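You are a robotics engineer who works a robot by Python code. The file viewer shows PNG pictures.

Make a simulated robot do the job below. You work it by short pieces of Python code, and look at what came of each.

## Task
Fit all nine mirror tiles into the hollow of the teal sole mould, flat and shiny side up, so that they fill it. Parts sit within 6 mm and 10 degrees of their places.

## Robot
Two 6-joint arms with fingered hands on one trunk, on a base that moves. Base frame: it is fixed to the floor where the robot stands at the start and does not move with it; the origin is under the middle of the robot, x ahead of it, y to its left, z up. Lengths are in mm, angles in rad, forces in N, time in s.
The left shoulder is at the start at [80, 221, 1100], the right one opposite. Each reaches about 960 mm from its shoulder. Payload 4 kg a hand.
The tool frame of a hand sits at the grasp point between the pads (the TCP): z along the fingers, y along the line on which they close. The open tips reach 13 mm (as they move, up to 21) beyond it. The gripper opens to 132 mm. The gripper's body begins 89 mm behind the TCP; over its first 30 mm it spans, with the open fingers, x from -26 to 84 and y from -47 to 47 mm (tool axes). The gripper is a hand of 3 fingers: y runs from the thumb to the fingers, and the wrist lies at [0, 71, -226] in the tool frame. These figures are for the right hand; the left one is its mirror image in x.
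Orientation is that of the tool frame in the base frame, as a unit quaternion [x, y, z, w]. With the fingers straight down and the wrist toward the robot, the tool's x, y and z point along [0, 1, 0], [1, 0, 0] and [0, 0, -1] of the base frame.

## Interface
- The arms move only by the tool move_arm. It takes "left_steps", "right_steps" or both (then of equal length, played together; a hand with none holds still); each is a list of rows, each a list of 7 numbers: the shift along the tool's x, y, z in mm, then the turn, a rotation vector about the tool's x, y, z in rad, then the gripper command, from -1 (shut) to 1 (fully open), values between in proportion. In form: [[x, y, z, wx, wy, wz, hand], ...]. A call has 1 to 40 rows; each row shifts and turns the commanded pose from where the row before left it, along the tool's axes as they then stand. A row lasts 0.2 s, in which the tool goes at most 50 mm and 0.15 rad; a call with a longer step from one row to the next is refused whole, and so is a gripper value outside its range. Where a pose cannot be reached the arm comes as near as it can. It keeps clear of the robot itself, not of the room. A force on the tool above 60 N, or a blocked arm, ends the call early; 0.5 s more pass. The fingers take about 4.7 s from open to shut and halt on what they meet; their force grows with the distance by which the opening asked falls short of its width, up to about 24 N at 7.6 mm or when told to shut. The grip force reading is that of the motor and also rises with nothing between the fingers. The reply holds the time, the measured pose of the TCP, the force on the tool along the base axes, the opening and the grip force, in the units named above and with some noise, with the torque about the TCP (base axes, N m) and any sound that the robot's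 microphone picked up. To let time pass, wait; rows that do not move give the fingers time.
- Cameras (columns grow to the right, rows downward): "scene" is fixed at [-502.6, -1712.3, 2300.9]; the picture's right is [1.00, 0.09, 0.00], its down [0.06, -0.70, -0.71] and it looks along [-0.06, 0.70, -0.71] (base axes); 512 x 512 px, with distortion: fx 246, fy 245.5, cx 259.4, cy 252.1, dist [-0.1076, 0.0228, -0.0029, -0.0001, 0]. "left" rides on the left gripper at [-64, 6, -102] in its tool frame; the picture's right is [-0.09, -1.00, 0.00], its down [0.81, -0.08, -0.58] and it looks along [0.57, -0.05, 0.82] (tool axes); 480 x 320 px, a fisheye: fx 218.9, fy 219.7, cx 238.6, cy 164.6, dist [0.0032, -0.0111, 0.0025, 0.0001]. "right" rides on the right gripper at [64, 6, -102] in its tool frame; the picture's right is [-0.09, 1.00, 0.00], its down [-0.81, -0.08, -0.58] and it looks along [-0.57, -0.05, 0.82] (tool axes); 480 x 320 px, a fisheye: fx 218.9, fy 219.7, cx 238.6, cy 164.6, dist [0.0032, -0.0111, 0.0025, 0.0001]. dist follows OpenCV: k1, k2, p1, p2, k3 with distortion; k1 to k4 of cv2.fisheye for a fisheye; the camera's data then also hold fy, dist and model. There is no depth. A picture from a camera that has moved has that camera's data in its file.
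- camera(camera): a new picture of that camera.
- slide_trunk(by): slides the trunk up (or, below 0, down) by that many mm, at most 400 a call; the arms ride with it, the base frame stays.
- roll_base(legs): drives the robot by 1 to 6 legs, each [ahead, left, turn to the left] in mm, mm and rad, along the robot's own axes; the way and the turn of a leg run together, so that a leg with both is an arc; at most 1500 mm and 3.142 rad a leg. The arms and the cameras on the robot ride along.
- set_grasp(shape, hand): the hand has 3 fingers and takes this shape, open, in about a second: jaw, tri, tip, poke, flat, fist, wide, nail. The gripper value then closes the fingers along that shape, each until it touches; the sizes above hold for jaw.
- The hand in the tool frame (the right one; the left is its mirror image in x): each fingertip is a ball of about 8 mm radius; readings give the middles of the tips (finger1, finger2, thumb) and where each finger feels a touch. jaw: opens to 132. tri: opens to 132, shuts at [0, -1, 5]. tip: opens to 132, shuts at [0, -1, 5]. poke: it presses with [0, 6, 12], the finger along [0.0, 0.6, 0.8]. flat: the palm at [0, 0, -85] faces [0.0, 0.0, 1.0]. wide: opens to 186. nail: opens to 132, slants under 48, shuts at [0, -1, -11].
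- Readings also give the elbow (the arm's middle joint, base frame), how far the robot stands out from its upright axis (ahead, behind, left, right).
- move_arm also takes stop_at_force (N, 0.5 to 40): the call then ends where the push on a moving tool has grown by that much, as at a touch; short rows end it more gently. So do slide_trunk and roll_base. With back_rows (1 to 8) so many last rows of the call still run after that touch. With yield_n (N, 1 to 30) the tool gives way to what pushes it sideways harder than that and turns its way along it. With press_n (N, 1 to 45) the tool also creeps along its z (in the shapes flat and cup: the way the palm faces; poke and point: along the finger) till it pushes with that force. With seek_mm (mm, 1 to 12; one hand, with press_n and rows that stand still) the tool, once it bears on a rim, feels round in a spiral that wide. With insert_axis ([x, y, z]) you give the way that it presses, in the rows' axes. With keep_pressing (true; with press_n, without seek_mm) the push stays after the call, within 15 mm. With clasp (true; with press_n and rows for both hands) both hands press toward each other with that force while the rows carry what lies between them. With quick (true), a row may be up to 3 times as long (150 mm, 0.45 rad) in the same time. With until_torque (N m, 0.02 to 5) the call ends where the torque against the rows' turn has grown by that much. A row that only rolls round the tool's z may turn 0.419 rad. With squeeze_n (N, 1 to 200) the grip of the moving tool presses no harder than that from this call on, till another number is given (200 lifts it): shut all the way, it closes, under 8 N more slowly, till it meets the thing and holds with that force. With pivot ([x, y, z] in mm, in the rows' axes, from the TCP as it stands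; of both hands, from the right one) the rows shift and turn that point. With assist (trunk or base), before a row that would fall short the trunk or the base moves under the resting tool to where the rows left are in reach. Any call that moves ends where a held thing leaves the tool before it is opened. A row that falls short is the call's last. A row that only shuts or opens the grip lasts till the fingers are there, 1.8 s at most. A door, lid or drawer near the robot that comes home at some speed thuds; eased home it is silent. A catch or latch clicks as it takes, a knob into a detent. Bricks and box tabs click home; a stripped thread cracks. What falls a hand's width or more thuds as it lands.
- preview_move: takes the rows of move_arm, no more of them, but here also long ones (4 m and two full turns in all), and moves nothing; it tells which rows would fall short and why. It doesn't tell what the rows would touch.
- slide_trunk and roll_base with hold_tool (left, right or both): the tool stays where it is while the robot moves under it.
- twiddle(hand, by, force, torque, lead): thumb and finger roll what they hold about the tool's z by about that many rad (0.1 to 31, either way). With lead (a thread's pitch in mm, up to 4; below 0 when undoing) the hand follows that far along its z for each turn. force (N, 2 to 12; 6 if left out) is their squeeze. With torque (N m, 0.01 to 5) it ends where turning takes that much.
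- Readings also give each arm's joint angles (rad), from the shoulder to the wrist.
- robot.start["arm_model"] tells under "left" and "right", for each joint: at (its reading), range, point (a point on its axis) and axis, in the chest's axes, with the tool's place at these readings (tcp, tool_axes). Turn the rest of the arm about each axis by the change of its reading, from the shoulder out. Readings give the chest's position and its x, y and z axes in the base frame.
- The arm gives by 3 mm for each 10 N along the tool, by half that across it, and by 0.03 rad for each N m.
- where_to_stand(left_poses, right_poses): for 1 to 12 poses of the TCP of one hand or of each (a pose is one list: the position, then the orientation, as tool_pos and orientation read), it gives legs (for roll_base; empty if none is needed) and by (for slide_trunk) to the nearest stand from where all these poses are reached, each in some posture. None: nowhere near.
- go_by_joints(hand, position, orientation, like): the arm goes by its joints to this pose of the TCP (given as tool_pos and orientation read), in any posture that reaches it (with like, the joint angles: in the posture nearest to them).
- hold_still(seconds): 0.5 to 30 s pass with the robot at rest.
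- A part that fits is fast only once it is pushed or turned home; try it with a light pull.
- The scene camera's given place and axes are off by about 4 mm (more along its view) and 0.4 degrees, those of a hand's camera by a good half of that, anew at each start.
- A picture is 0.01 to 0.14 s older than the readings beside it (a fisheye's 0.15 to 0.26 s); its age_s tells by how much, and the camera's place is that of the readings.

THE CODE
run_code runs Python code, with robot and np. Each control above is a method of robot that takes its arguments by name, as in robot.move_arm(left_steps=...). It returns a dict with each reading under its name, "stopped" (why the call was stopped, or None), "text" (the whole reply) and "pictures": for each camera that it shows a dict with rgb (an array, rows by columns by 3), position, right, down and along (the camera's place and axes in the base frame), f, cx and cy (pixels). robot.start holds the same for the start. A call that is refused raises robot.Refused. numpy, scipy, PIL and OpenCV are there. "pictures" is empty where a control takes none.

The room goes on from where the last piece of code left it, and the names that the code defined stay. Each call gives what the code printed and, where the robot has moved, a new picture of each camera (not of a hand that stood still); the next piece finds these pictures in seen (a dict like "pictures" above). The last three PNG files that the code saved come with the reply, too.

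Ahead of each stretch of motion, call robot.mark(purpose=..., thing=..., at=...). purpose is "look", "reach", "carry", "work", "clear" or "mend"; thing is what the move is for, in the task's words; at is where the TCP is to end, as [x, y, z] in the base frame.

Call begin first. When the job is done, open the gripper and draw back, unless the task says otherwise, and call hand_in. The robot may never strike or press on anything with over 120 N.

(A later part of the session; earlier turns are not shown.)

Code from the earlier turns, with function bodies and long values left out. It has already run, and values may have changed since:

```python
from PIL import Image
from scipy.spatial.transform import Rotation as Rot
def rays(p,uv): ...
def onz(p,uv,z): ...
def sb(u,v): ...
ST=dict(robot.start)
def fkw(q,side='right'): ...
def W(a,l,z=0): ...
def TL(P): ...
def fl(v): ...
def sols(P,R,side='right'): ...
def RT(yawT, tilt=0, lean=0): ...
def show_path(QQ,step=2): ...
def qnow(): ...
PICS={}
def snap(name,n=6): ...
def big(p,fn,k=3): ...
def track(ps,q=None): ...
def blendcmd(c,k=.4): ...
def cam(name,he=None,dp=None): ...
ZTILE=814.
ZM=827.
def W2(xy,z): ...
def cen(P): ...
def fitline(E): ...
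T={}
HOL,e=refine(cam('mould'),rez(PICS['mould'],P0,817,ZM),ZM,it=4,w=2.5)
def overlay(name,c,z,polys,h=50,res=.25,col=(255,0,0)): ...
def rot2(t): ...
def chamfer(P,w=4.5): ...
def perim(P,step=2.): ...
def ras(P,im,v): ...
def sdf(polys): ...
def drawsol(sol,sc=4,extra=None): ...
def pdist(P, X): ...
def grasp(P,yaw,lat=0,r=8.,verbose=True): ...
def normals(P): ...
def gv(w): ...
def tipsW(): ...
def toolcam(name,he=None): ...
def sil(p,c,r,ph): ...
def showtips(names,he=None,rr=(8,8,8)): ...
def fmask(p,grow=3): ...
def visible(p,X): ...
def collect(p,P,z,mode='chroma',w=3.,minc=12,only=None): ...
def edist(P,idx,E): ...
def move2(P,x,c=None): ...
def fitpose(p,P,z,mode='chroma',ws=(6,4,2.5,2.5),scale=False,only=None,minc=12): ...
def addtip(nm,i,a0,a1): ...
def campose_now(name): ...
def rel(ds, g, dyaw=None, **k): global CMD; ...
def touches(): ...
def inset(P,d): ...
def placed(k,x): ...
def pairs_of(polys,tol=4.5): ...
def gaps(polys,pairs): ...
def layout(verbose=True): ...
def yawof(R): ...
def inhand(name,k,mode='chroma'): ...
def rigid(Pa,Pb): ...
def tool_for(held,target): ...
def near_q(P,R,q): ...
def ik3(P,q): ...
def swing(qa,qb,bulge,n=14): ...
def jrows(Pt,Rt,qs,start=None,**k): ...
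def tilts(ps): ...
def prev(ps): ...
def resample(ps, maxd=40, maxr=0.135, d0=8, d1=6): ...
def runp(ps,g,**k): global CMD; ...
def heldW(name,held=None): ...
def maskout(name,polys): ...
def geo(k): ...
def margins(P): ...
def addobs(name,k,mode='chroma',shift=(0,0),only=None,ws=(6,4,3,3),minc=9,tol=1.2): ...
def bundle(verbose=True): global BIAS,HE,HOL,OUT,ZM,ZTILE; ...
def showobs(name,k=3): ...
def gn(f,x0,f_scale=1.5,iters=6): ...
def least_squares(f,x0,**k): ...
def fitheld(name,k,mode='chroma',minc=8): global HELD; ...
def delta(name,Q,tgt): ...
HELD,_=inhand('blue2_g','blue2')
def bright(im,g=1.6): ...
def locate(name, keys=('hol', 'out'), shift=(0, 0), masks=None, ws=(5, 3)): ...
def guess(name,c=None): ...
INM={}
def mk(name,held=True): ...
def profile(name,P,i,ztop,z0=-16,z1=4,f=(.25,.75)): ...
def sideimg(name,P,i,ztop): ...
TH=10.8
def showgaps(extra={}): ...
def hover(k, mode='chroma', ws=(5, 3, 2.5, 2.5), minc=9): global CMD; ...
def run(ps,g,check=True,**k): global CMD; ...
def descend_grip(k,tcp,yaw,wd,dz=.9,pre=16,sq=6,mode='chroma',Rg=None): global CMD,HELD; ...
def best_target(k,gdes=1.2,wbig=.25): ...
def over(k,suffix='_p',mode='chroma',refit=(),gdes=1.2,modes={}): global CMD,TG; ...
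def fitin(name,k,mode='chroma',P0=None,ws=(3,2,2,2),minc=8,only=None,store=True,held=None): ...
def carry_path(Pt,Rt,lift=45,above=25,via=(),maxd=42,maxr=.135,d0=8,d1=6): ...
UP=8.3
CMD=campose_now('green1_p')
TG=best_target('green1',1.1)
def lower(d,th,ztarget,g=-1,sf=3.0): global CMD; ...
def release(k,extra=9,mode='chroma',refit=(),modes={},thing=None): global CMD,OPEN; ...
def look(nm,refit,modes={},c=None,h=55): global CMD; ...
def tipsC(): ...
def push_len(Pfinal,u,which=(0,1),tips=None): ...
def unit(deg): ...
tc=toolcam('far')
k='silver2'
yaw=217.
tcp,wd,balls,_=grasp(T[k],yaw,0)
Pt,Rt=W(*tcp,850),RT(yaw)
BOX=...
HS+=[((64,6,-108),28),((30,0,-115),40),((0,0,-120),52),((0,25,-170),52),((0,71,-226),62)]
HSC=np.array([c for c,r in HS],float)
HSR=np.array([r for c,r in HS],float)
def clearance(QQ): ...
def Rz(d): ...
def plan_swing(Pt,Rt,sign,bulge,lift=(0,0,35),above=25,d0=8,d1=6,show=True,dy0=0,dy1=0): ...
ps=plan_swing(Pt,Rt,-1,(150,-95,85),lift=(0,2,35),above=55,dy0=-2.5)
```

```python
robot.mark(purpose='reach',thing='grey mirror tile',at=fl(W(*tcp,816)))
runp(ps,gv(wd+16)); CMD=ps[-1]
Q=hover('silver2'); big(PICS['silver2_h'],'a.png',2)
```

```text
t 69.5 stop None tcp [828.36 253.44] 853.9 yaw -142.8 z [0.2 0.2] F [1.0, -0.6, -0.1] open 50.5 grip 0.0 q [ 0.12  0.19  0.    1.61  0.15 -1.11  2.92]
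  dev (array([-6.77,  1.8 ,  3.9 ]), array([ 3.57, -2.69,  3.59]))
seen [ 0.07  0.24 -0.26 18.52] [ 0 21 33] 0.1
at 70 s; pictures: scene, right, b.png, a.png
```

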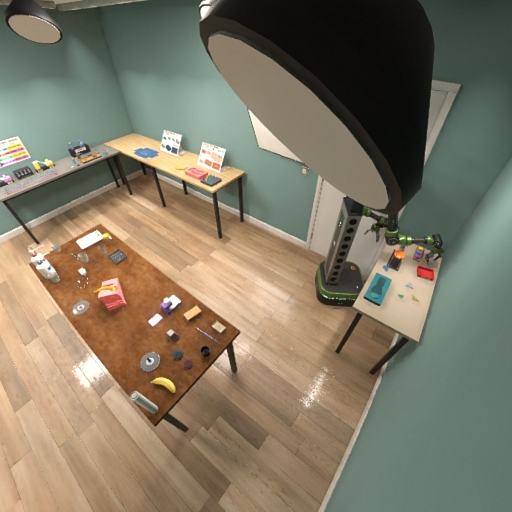

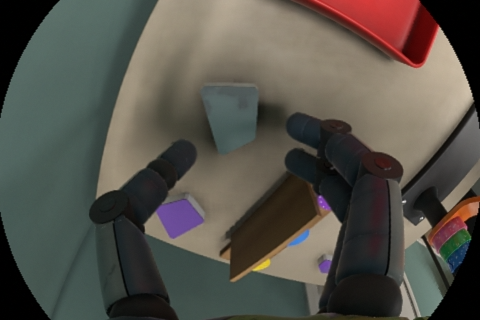

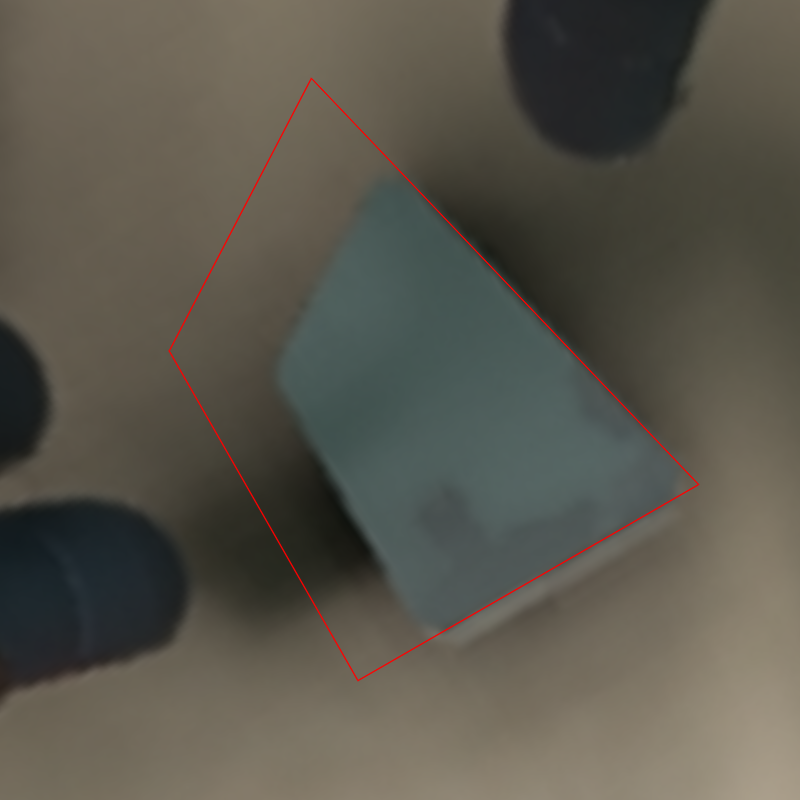

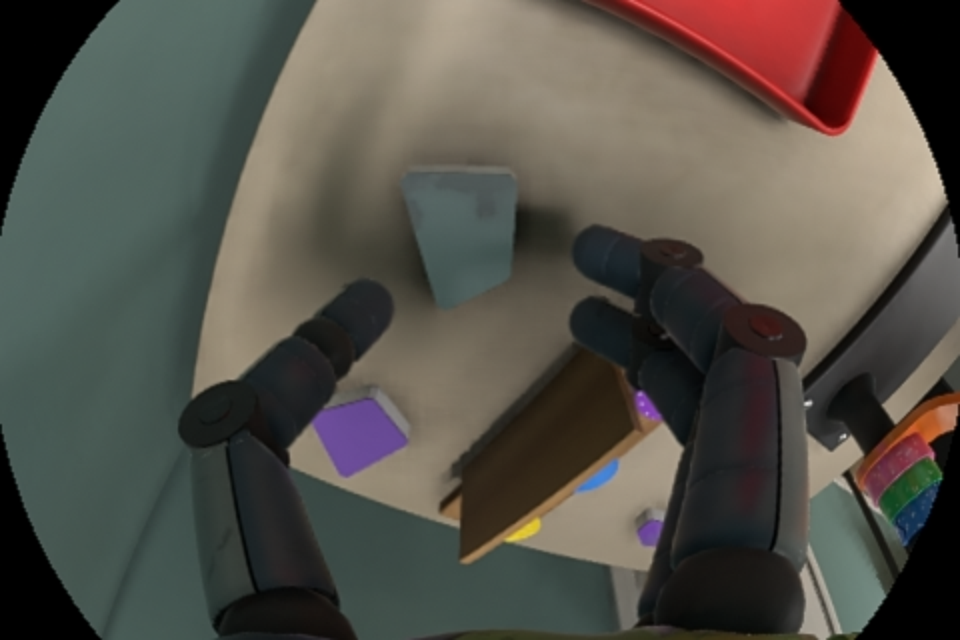

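```python
nm='silver2_h'; PICS[nm]['dp']=np.zeros(6)
Qa=addobs(nm,'silver2',minc=7); Qb=addobs(nm,'purple1')
bundle(); layout(False)
ZC=campose_now('blue2_d')[0][2]; ZRIM=campose_now('blue2_s')[0][2]; print(ZC,ZRIM)
for m in('green1','blue2'): fitin('green1_t',m)
CMD=campose_now(nm); print(TL(CMD[0]),CMD[0][2])
Image.fromarray(np.hstack([bright(overlay(nm,cen(T[m]),ZTILE,[T[m]],h=50,res=.15),1.3) for m in('silver2','purple1')])).save('b.png')
tcp,wd,balls,_=grasp(T['silver2'],217,0)
```

```text
silver2_h silver2 [-0.06  1.75 -0.12 -0.02] 86 0.09
silver2_h purple1 [-0.36  1.43  0.08 -0.01] 92 0.09
HE [ 0.52 -1.44 -0.03 -1.83 -2.03 -0.69] Z [812.45 823.68   7.7    8.82  -0.03  -0.    -0.67] sd [0.37 0.4  0.48 1.04 1.21 1.7  0.51 0.2  0.32 0.34 0.06 0.12 0.14]
near blue2 0.11/-0.21; near blue1 0.11/-0.01; near green1 0.11/-0.09; near yellow 0.06/-0.10; near green2 0.09/-0.01; far purple1 0.12/-0.01; far silver2 0.13/0.13; mould hol 0.17/0.04; mould blue1 0.16/0.03; mould green2 0.09/-0.05; mould blue2 0.24/-0.04; blue2_h blue2 0.07/0.02; blue2_h green1 0.10/-0.04; blue2_h green2 0.21/0.10; blue2_d blue2 0.05/0.04; blue2_d green1 0.16/0.05; blue2_d yellow 0.21/0.25; mould out 0.22/-0.07; blue2_s hol 0.21/0.02; blue2_s out 0.22/0.02; green1_h green1 0.06/0.03; green1_h yellow 0.05/0.00; green1_p hol 0.12/-0.04; green1_p out 0.21/0.06; green1_q hol 0.15/-0.04; green1_q out 0.27/0.02; green1_s hol 0.15/0.00; green1_s out 0.28/-0.00; green1_t hol 0.15/0.00; green1_t out 0.26/-0.02; silver2_h silver2 0.09/-0.03; silver2_h purple1 0.09/0.02; 
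blue2_d [-0.05  0.37] [-0.34 -0.6  -0.27 -0.26]
blue2_h [-0.44 -1.53] [ 0.99 -0.54  1.69 -2.3 ]
blue2_s [ 0.32 -0.13] [0.38 0.26 0.85 2.38]
far [0.06 0.65] [-0.46  0.98  0.05  1.46]
green1_h [0.54 0.1 ] [-1.09 -0.35  0.21 -0.04]
green1_p [0.3  0.53] [-0.62  0.08  0.04  0.31]
green1_q [-0.   -0.91] [ 0.56  2.16 -0.93 -0.01]
green1_s [0.39 0.19] [ 1.56 -1.78 -0.97  0.75]
green1_t [-0.13  0.5 ] [-2.1  -1.45  0.37  0.82]
mould [-0.96 -0.64] [ 0.05  1.48 -0.2  -0.46]
near [-0.4  1.4] [ 0.23 -0.11 -1.15 -2.92]
silver2_h [-0.05 -0.66] [ 0.38 -1.52  0.59 -0.94]
gaps [1.08 0.79] rms 0.20688556812664483
815.25505308603 837.8785708592586
green1 off its place [ 0.43 -0.18] 0.25 deg; scale 0.011 [ 9 20 12 16] 0.1
blue2 off its place [-0.22  1.05] -0.27 deg; scale 0.001 [18 16 21  9] 0.1
[828.31 252.78] 854.2770088489582
tcp [834.9  252.82] yaw 217 width 34.1 finger diff 2.9 angles [-7. -7. -7.] to corner [ 8.1  8.2 21.2]
at 70 s; pictures: b.png
```

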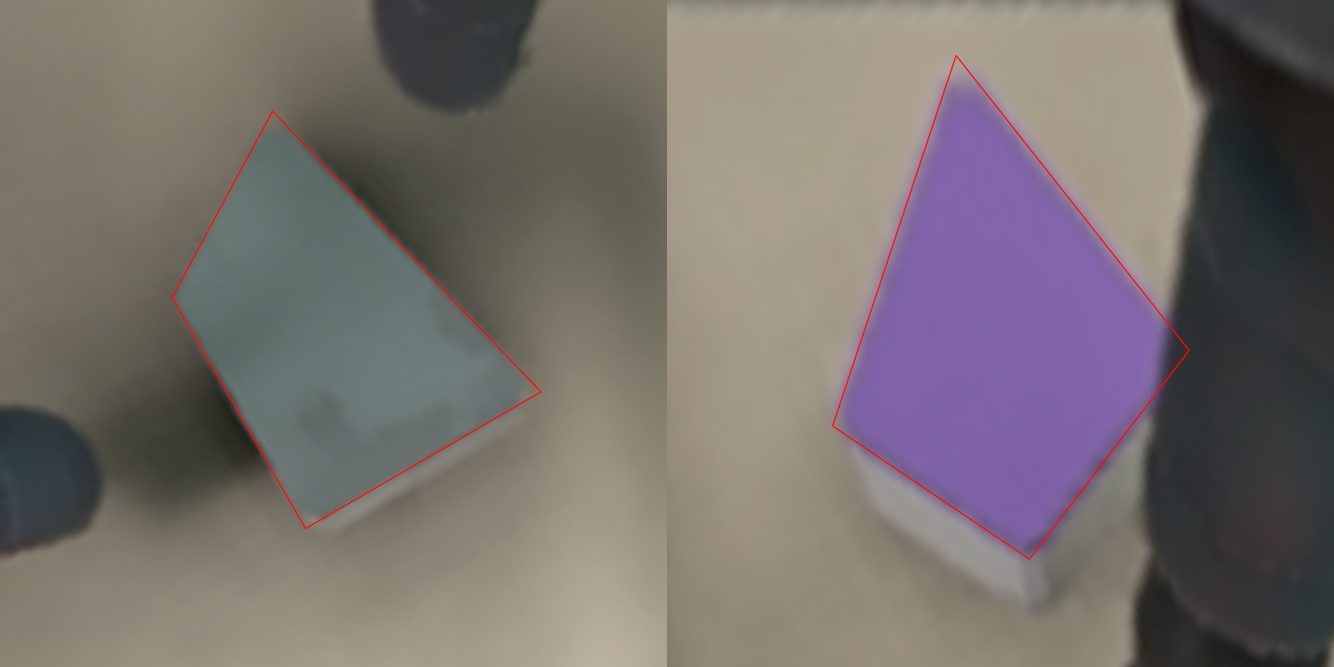

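```python
descend_grip('silver2',tcp,217,wd,dz=.5)
```

```text
t 72.2 stop None tcp [837.48 251.13] 813.4 yaw -142.8 z [0. 0.] F [0.4, 1.2, 1.5] open 35.8 grip 5.9 q [ 0.13  0.2   0.    1.48  0.16 -1.    2.89]
{'right_touch': [[12.6, 21.7, 7.7], [-10.9, 16.6, 3.6], [0.9, -16.9, 3.3]]} [[12.5, 24.1, 4.6], [-11.2, 23.1, 3.7], [-0.4, -25.4, 2.8]] [-0.01, 0.05, -0.01]
held shift [-2.74  2.09  1.14] [ 8 20 21 14] 0.12749645576171043
at 72 s; pictures: scene, right, a.png, b.png
```

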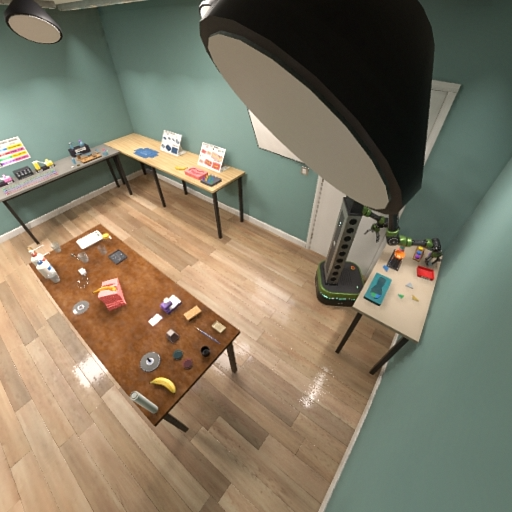

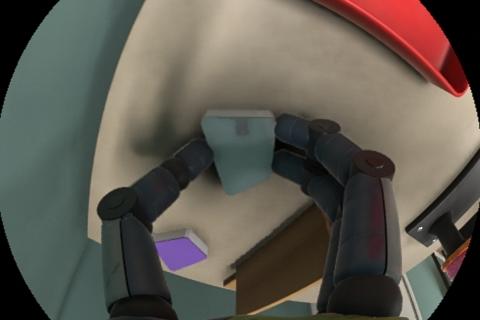

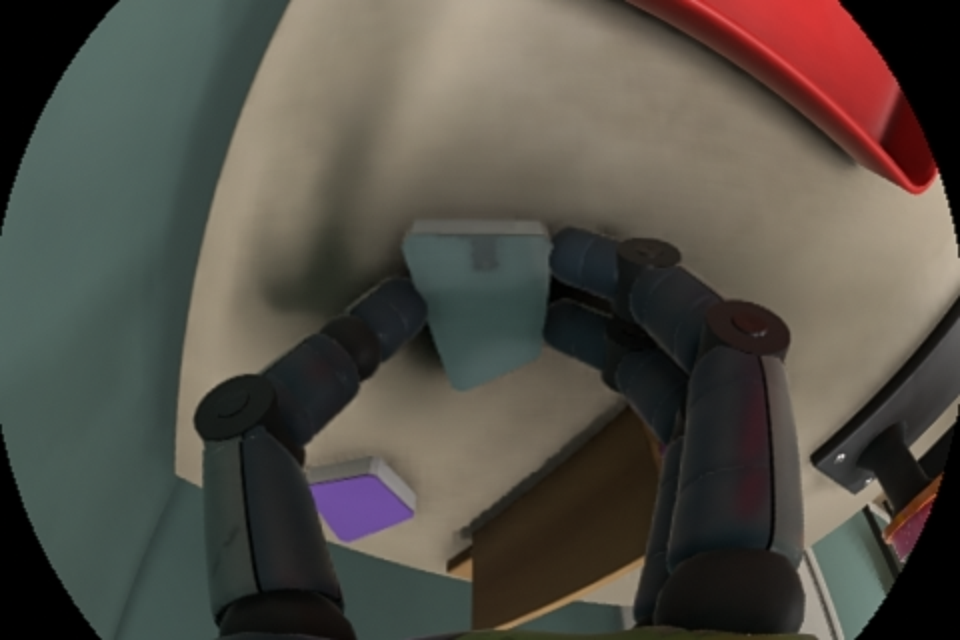

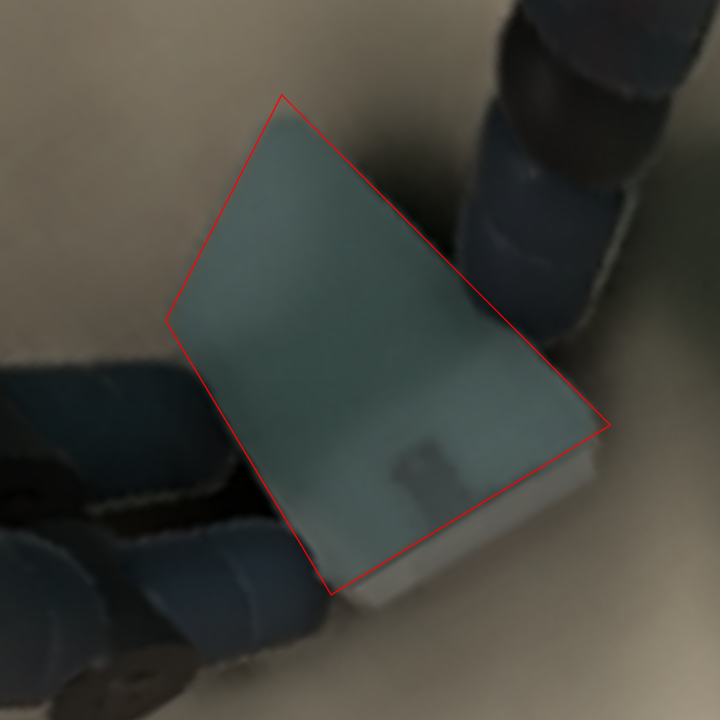

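```python
nm='silver2_g'; PICS[nm]['dp']=np.zeros(6)
CMD=locate(nm,('purple1',))
def heldscale(nm,k,mode='chroma'):
    Q,zt=heldW(nm); c=cam(nm); c['mask']=fmask(c,-1); Q2,x,O,e=fitpose(c,Q,zt,mode,ws=(2,2),scale=True,minc=7); print('held scale %.4f -> top higher by %.1f; tool z %.1f'%(x[3],x[3]*105,HELD[:,2].mean()))
HELD=(W2(T['silver2'],ZTILE)-CMD[0])@CMD[1]; Q,zt=fitheld(nm,'silver2',minc=7); heldscale(nm,'silver2')
print(HELD)
```

```text
located [837.13 251.63] 814.66 -142.78 dp [-0.03  0.61  1.26 -0.5  -1.44  0.26] med 0.16 {'purple1': 93}
held shift [-0.17  0.29  1.28] [ 8 20 22 14] 0.10024231402793582
held scale -0.0037 -> top higher by -0.4; tool z 2.2
[[-21.29  16.04   2.17]
 [ 18.52  20.18   2.19]
 [ 22.65 -20.45   2.25]
 [-35.07 -12.56   2.2 ]]
at 72 s; pictures: none, as the robot has not moved
```

```python
HELD[:,2]=2.4
def fitheld(name,k,mode='chroma',minc=7):
    global HELD
    Pv,Rv=W(0,0,0),RT(0); PICS['_v']=dict(PICS[name],tool=(Pv,Rv),dp=np.zeros(6)); c=cam('_v'); c['mask']=fmask(c,-1)
    X=Pv+HELD@Rv.T; zt=X[:,2].mean(); th,t=rigid(T[k],TL(X)); Q=T[k]@rot2(th).T+t
    Q2,x,O,e=fitpose(c,Q,zt,mode,ws=(3,2,2,2),minc=minc); xs=fitpose(c,Q2,zt,mode,ws=(2,2),scale=True,minc=minc)[1]
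    print('held shift',x,np.bincount(O[:,0].astype(int)),round(e,2),'scale %.3f'%xs[3])
    HELD=(W2(Q2,zt)-Pv)@Rv; global HIM; HIM=bright(overlay('_v',cen(Q2),zt,[Q2],h=55,res=.2),1.3); del PICS['_v']
    return heldW(name)
def heldB(c=None): c=c or CMD; X=c[0]+(HELD+[0,0,TH])@c[1].T; return TL(X),X[:,2]-ZM
def tool_lean(target,lean,z,tilt=0):
    tp,yp=tool_for(HELD,target); R=RT(yp,tilt,lean); Qb,_=heldB((W(*tp,z),R)); return W(*(tp+cen(target)-cen(Qb)),z),R
def over(k,suffix='_p',mode='chroma',refit=(),gdes=1.2,modes={},prior='cmd',tgt=None):
    global CMD,TG
    nm=k+suffix; p=snap(nm); big(p,'a.png',2)
    if prior=='cmd': guess(nm)
    CMD=locate(nm,masks=mk(nm))
    Q,zt=fitheld(nm,k,mode)
    for m in refit: fitin(nm,m,modes.get(m,'chroma'),held=(Q,zt))
    TG=best_target(k,gdes) if tgt is None else tgt; Qb,zb=heldB(); d,th=delta(nm,Qb,TG); print('bottom over rim',zb.round(1)); showgaps({k:Qb})
    Image.fromarray(np.hstack([bright(overlay(nm,cen(Q),ZM,[HOL,chamfer(Qb)],h=55,res=.2)),bright(overlay(nm,cen(Q),ZM+UP,list(INM.values()),h=55,res=.2),1.3),HIM])).save('b.png')
    return d,th
def fixcmd():
    # for long moves the arm's own orientation reading is the better guide
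    global CMD
    CMD=(CMD[0],blendcmd(CMD,.7)[1])
fitheld('silver2_g','silver2')
TG=best_target('silver2',2.2); Pt,Rt=tool_lean(TG,-4.5,856)
fixcmd()
ps=carry_path(Pt,Rt,lift=55,above=25,via=[(W(780,-60,890),RT(209,0,-2))]); QQ,e=track(ps); show_path(QQ); print(e,clearance(QQ),len(ps),prev(ps))
```

```text
held shift [-0.01 -0.11  0.03] [ 8 20 22 14] 0.09 scale -0.002
target offset [1.02 1.37 0.21] gaps [('hol', array([2.2, 2.3])), ('green1', array([2.3, 2.2]))]
tcp [837. 252.] 815 elb [468.  65.] 1040 wr [781. 209.] 1040 [ 0.13  0.2   0.    1.48  0.17 -1.    2.88]
tcp [837. 252.] 837 elb [469.  65.] 1040 wr [781. 209.] 1062 [ 0.13  0.2   0.    1.54  0.16 -1.06  2.9 ]
tcp [830. 212.] 872 elb [457.  52.] 1036 wr [774. 171.] 1098 [ 0.2   0.16  0.    1.71  0.19 -1.19  2.86]
tcp [815. 133.] 877 elb [430.  30.] 1029 wr [759.  95.] 1104 [ 0.37  0.07  0.    1.83  0.26 -1.27  2.74]
tcp [801.  54.] 882 elb [411.  18.] 1026 wr [745.  19.] 1110 [ 0.56  0.02  0.    1.91  0.35 -1.34  2.61]
tcp [787. -24.] 888 elb [406.  10.] 1025 wr [731. -56.] 1115 [ 0.76  0.01  0.    1.94  0.43 -1.43  2.47]
tcp [750. -94.] 889 elb [391.   8.] 1024 wr [ 696. -122.] 1117 [ 0.97 -0.03  0.    1.99  0.49 -1.51  2.34]
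tcp [ 697. -154.] 887 elb [373.  13.] 1023 wr [ 643. -179.] 1116 [ 1.18 -0.08  0.    2.03  0.55 -1.59  2.21]
tcp [ 644. -214.] 885 elb [371.  13.] 1023 wr [ 591. -235.] 1114 [ 1.41 -0.08  0.    2.03  0.6  -1.68  2.07]
tcp [ 591. -274.] 883 elb [377.  -1.] 1024 wr [ 538. -292.] 1113 [ 1.63 -0.04  0.    1.99  0.63 -1.77  1.94]
tcp [ 538. -334.] 881 elb [382. -31.] 1027 wr [ 487. -348.] 1112 [ 1.82  0.04  0.    1.89  0.65 -1.83  1.82]
tcp [ 526. -347.] 862 elb [382. -36.] 1027 wr [ 475. -360.] 1092 [ 1.85  0.05  0.    1.82  0.64 -1.8   1.77]
tcp [ 526. -347.] 856 elb [381. -35.] 1027 wr [ 475. -360.] 1086 [ 1.85  0.05  0.    1.81  0.64 -1.79  1.76]
0.008730631527950374 {'shoe': 46, 'sign': 26, 'rack': 25, 'tray': 33, 'mould': 7, 'wallA': 43, 'wallL': 266, 'table': 0} 24 every row is in reach
at 72 s; pictures: scene
```

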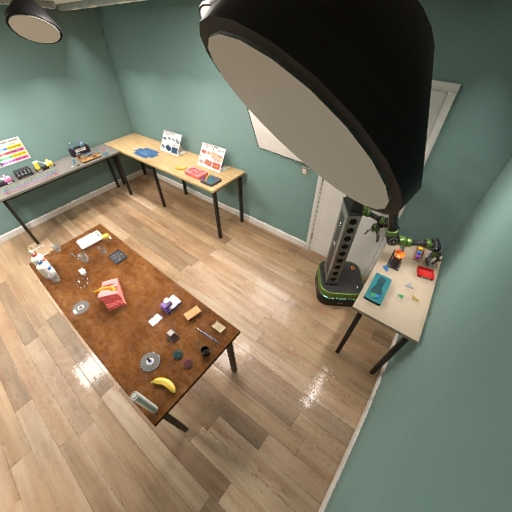

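```python
robot.mark(purpose='carry',thing='grey mirror tile',at=fl(Pt-[0,0,18]))
runp(ps,-1); touches()
d,th=over('silver2',refit=['green1','blue2'],gdes=2.2,prior='read')
```

```text
t 77.4 stop None tcp [ 525.96 -345.41] 855.3 yaw -165.5 z [-4.1 -1.4] F [0.6, -0.2, 0.1] open 33.0 grip 6.5 q [ 1.85  0.04  0.    1.82  0.64 -1.78  1.76]
  dev (array([-0.27,  1.61, -0.7 ]), array([-5.34, -3.62, -3.55]))
{'right_touch': [[11.9, 18.4, 5.6], [-10.8, 16.9, 4.5], [0.3, -17.3, 3.1]]} [[12.5, 24.1, 4.6], [-12.5, 22.8, 4.8], [0.0, -24.7, 3.3]] [0.0, 0.01, -0.01]
located [ 526.13 -345.16] 856.35 -165.49 dp [ 0.28  0.13  1.05  4.66  0.38 -0.09] med 0.19 {'hol': 172, 'out': 95}
held shift [-0.22  0.15  0.05] [ 8 20 16 14] 0.1 scale -0.006
green1 off its place [ 0.3  -0.22] -0.29 deg; scale 0.010 [ 9 11 18 16] 0.1
blue2 off its place [-0.22  1.19] -0.52 deg; scale 0.002 [18 16 13  9] 0.1
target offset [ 1.    1.33 -0.01] gaps [('hol', array([2.2, 2.2])), ('green1', array([2.2, 2.2]))]
shift [-0.2 -1.8] turn -0.06
bottom over rim [20.7 21.1 17.9 18.5]
silver2/hol3 [2.7 2.7]; silver2/green1 [3.9 4. ]; blue2/hol7 [1.8 1.5]; blue2/hol6 [2.4 2.3]; blue2/green1 [0.2 0.4]; green1/hol5 [1.1 0.9]; green1/hol4 [1.2 1.2]
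at 77 s; pictures: scene, right, a.png, b.png
```

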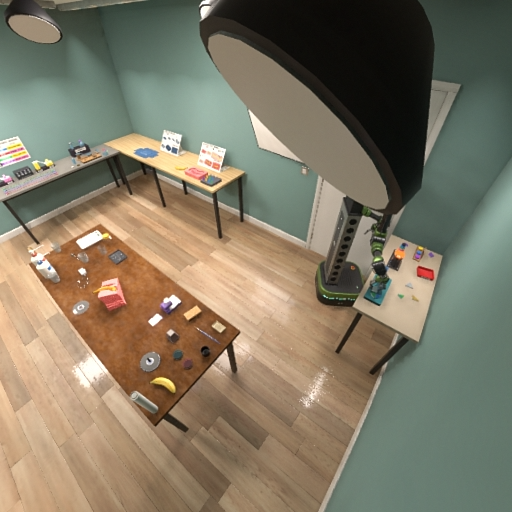

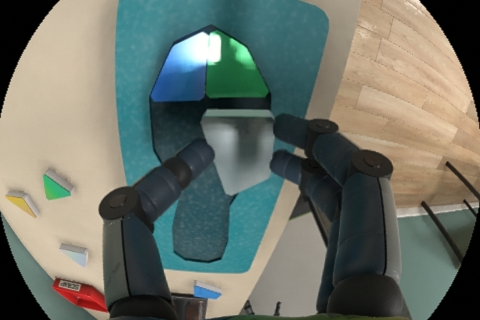

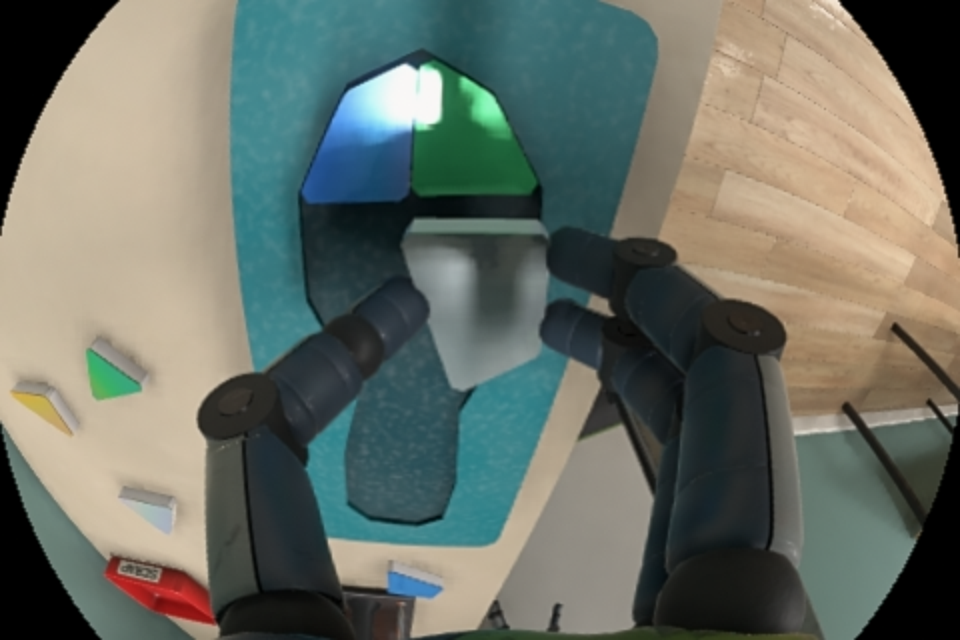

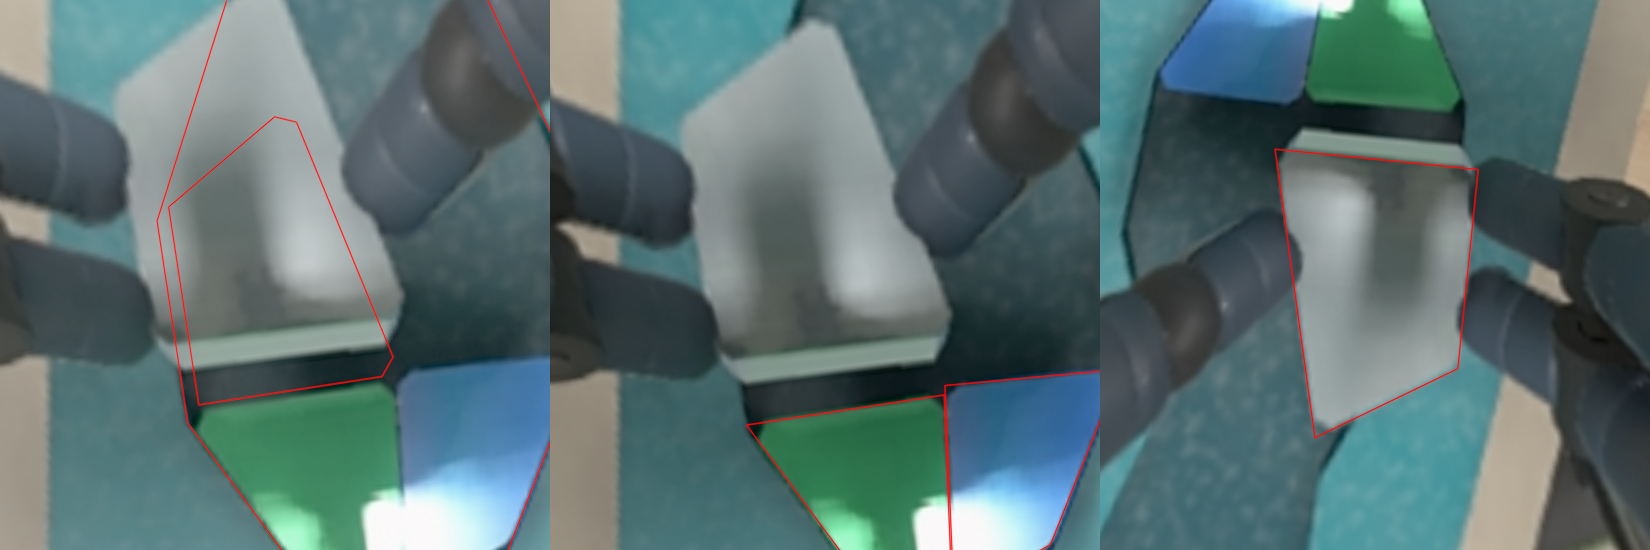

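```python
TG=best_target('silver2',1.6); d,th=delta('silver2_p',heldB()[0],TG)
lower(d,th,837.8); touches(); d,th=over('silver2','_q',gdes=1.0)
```

```text
target offset [ 0.5   0.65 -0.01] gaps [('hol', array([1.6, 1.6])), ('green1', array([1.6, 1.6]))]
shift [-0.7  -2.48] turn -0.07
t 79.3 stop None tcp [ 524.9  -349.74] 836.6 yaw -165.4 z [-4.2 -1.4] F [0.8, 0.4, -0.5] open 33.0 grip 6.1 q [ 1.86  0.04  0.    1.77  0.63 -1.74  1.72]
{'right_touch': [[11.9, 19.4, 4.6], [-10.9, 16.8, 4.8], [1.0, -16.3, 3.6]]} [[12.5, 24.1, 4.6], [-12.5, 22.8, 4.8], [0.0, -24.7, 3.3]] [-0.01, 0.05, 0.02]
located [ 525.27 -348.06] 837.34 -165.44 dp [ 1.21  1.22  0.74  2.64  0.17 -0.78] med 0.18 {'hol': 196, 'out': 92}
held shift [-0.67  2.64  1.46] [ 2 20  4  3] 0.07 scale 0.042
target offset [ 0.   -0.03 -0.02] gaps [('hol', array([1., 1.])), ('green1', array([1., 1.]))]
shift [-1.63  2.15] turn -1.58
bottom over rim [ 1.7  2.  -1.2 -0.6]
silver2/hol3 [2.  2.9]; silver2/green1 [-1.8 -0.8]; blue2/hol7 [1.8 1.5]; blue2/hol6 [2.4 2.3]; blue2/green1 [0.2 0.4]; green1/hol5 [1.1 0.9]; green1/hol4 [1.2 1.2]
at 79 s; pictures: scene, right, a.png, b.png
```

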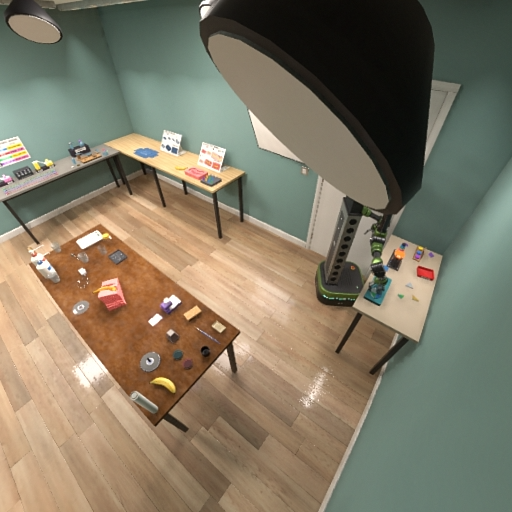

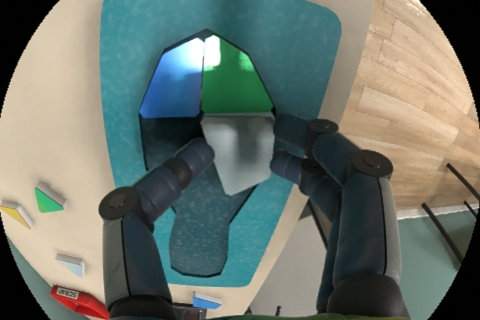

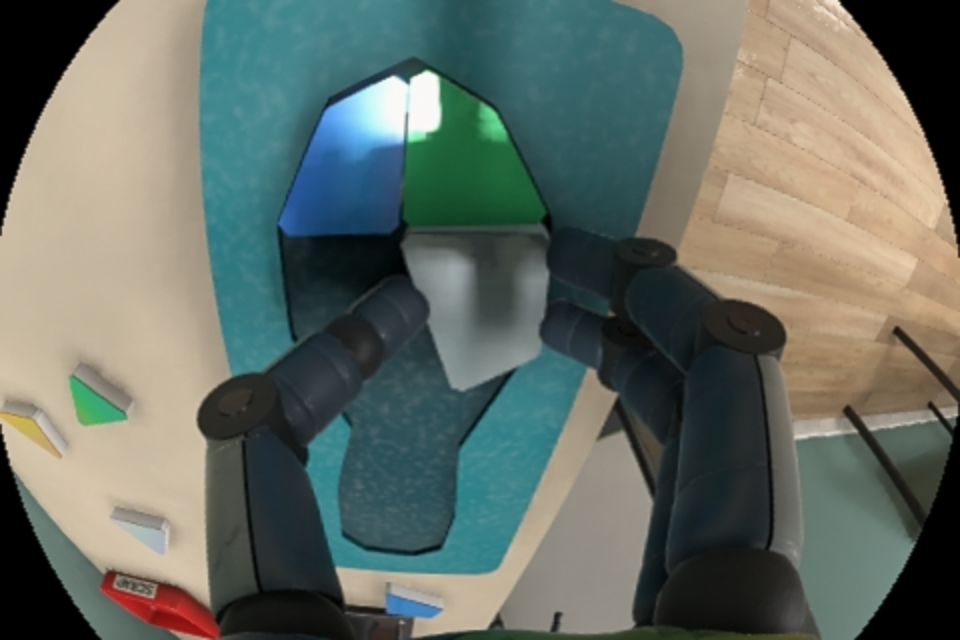

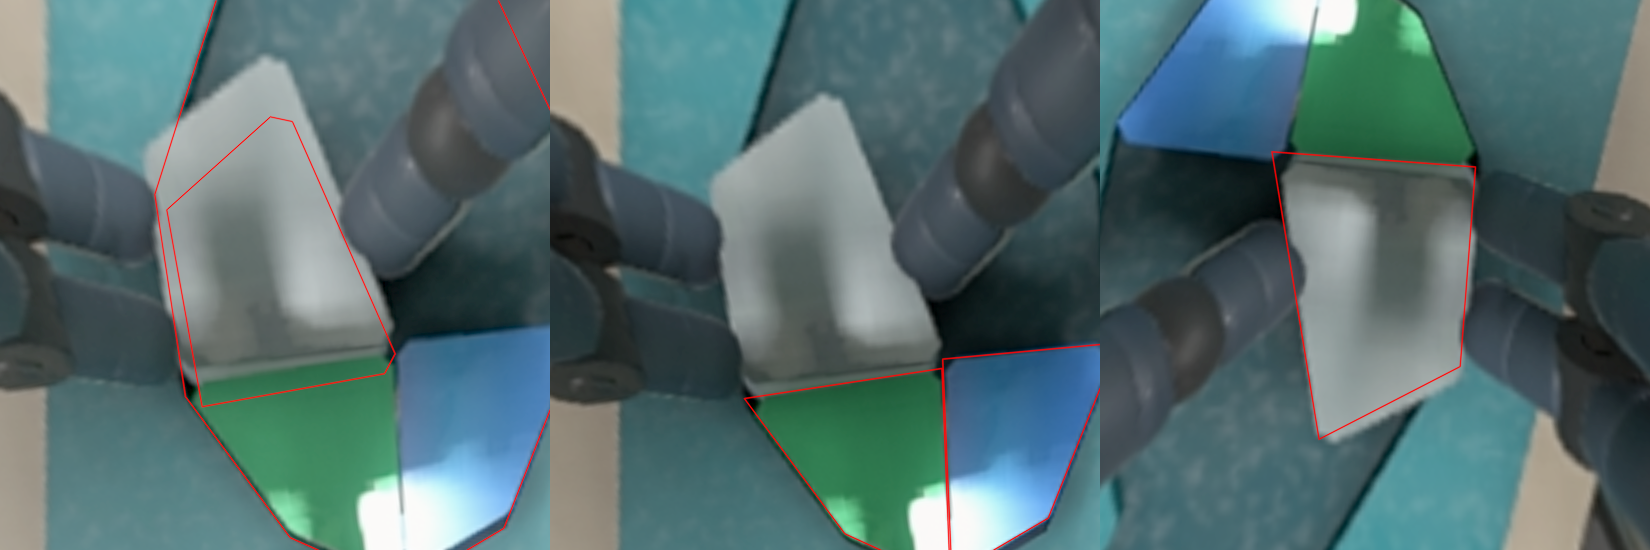

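```python
fitheld('silver2_p','silver2'); fitheld('silver2_p','silver2'); showgaps({'silver2':heldB()[0]})
release('silver2',mode='rgb',refit=['green1','blue2'],thing='grey mirror tile'); print(tipsC(),ST['right_fingertips'])
```

```text
held shift [ 0.67 -2.64 -1.44] [ 8 20 16 14] 0.11 scale -0.006
held shift [ 0.   -0.01  0.  ] [ 8 20 16 14] 0.1 scale -0.006
silver2/hol3 [1.4 1.5]; silver2/green1 [1.2 1.3]; blue2/hol7 [1.8 1.5]; blue2/hol6 [2.4 2.3]; blue2/green1 [0.2 0.4]; green1/hol5 [1.1 0.9]; green1/hol4 [1.2 1.2]
t 80.3 stop None tcp [ 524.81 -349.79] 836.8 yaw -165.5 z [-4.3 -1.4] F [0.1, 0.3, 0.1] open 41.6 grip 0.1 q [ 1.86  0.04  0.    1.77  0.63 -1.74  1.72]
located [ 524.53 -348.35] 837.14 -165.44 dp [0.53 1.37 0.34 3.32 0.55 0.8 ] med 0.18 {'hol': 202, 'out': 93}
silver2 off its place [ 0.22 -0.84] 0.76 deg; scale -0.005 [21 20 31 14] 0.1
green1 off its place [ 0.55 -0.23] 0.31 deg; scale 0.006 [ 9 13 18 16] 0.09
blue2 off its place [-0.11  1.19] -0.44 deg; scale 0.001 [18 16 15  9] 0.0
silver2/hol3 [0.9 1.4]; silver2/green1 [0.2 0.4]; blue2/hol7 [1.7 1.4]; blue2/hol6 [2.3 2.3]; blue2/green1 [0.2 0. ]; green1/hol5 [1.2 1.2]; green1/hol4 [1.2 1.5]
[[ 499.37 -367.6   834.57]
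 [ 493.88 -344.12  834.48]
 [ 551.82 -341.27  830.88]] [[12.3, 28.9, 4.9], [-11.8, 28.3, 4.9], [0.0, -28.6, 4.0]]
at 80 s; pictures: scene, right, a.png, b.png
```

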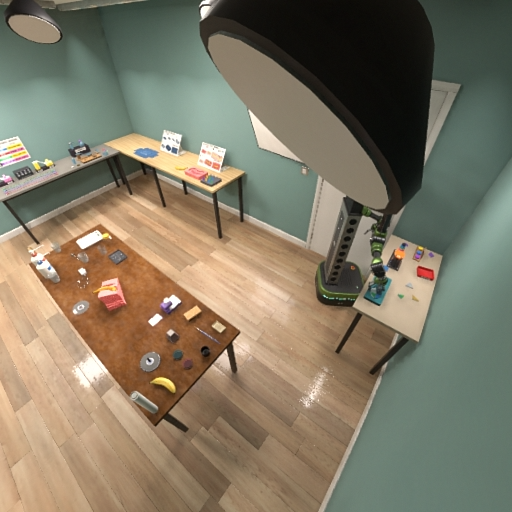

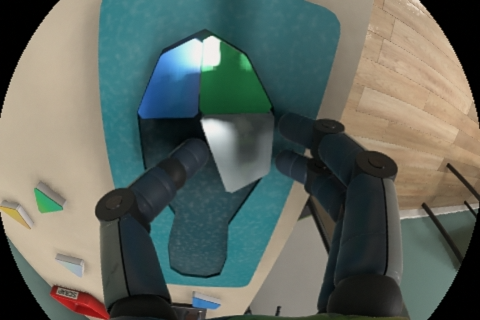

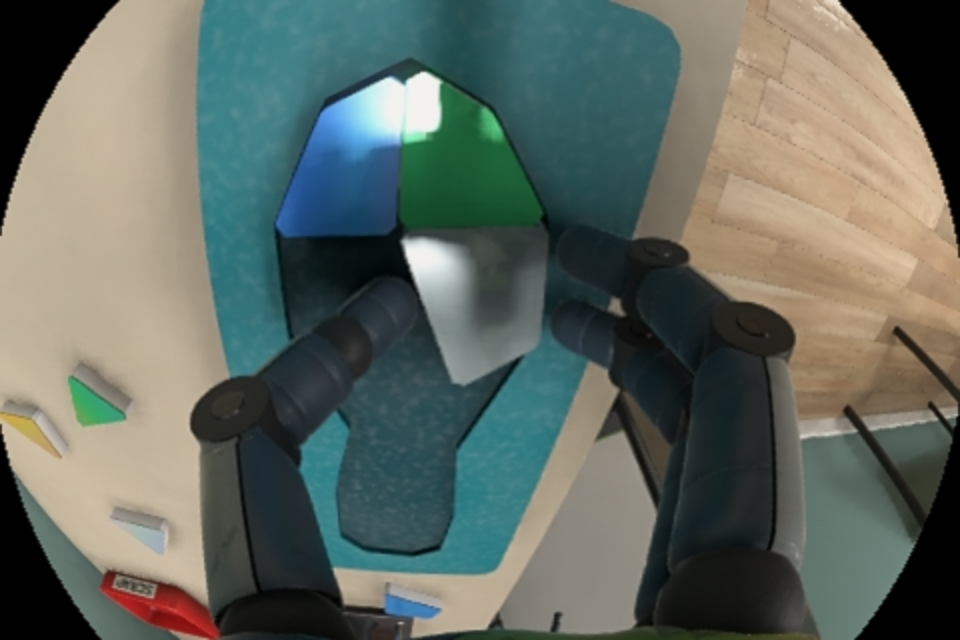

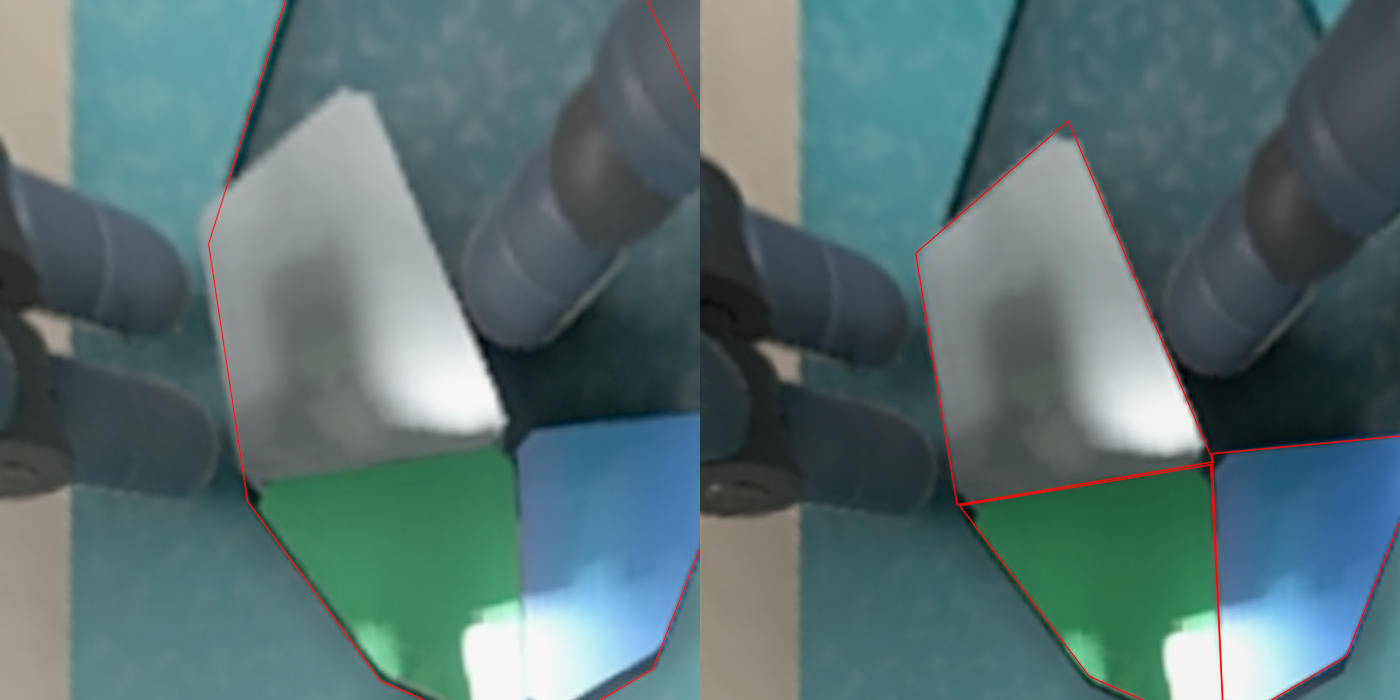

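```python
k='purple1'; yaw=normals(T[k])[0]+360-1; tcp,wd,balls,_=grasp(T[k],yaw,5)
fixcmd(); Pt,Rt=W(*tcp,848),RT(yaw)
ps=carry_path(Pt,Rt,lift=42,above=45,via=[(W(790,-60,890),RT(216))]); QQ,e=track(ps); cl=clearance(QQ); print(e,cl,len(ps),QQ[-1],QQ[:,0].max(),QQ[:,6].max(),clearance([near_q(W(*tcp,816),Rt,QQ[-1])]))
assert cl['sign']>12 and cl['wallA']>20 and e<1
robot.mark(purpose='reach',thing='large purple mirror tile',at=fl(W(*tcp,816)))
runp(ps,[gv(OPEN)]*2+[gv(wd+15)]*(len(ps)-3))
def hover(k,others=(),mode='chroma'):
    global CMD
    nm=k+'_h'; p=snap(nm); big(p,'a.png',2); CMD=locate(nm,(k,)+tuple(others))
    Image.fromarray(bright(overlay(nm,cen(T[k]),ZTILE,[T[k]],h=50,res=.125),1.2)).save('b.png')
hover(k)
```

```text
tcp [829.53 372.36] yaw 234.9 width 44.8 finger diff -0.4 angles [ 1.  1. 17.] to corner [ 6.3  5.8 22.8]
0.008312331644165002 {'shoe': 52, 'sign': 19, 'rack': 34, 'tray': 51, 'mould': -8, 'wallA': 36, 'wallL': 143, 'table': 19} 27 [-0.05  0.38  0.    1.32  0.25 -1.05  2.74] 1.8572503120400683 2.771740846831813 {'shoe': 66, 'sign': 14, 'rack': 25, 'tray': 146, 'mould': 280, 'wallA': 36, 'wallL': 143, 'table': 1}
t 86.4 stop None tcp [830.16 374.02] 849.2 yaw -125.1 z [0.1 0.2] F [0.0, 0.1, 0.0] open 59.9 grip 0.1 q [-0.05  0.37  0.    1.34  0.26 -1.05  2.75]
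  dev (array([0.62, 1.67, 1.2 ]), array([ 3.95, -2.1 ,  0.31]))
located [829.1  373.35] 849.75 -125.02 dp [-1.25 -0.01  0.55  1.1   0.21  0.66] med 0.21 {'purple1': 97}
at 86 s; pictures: scene, right, a.png, b.png
```

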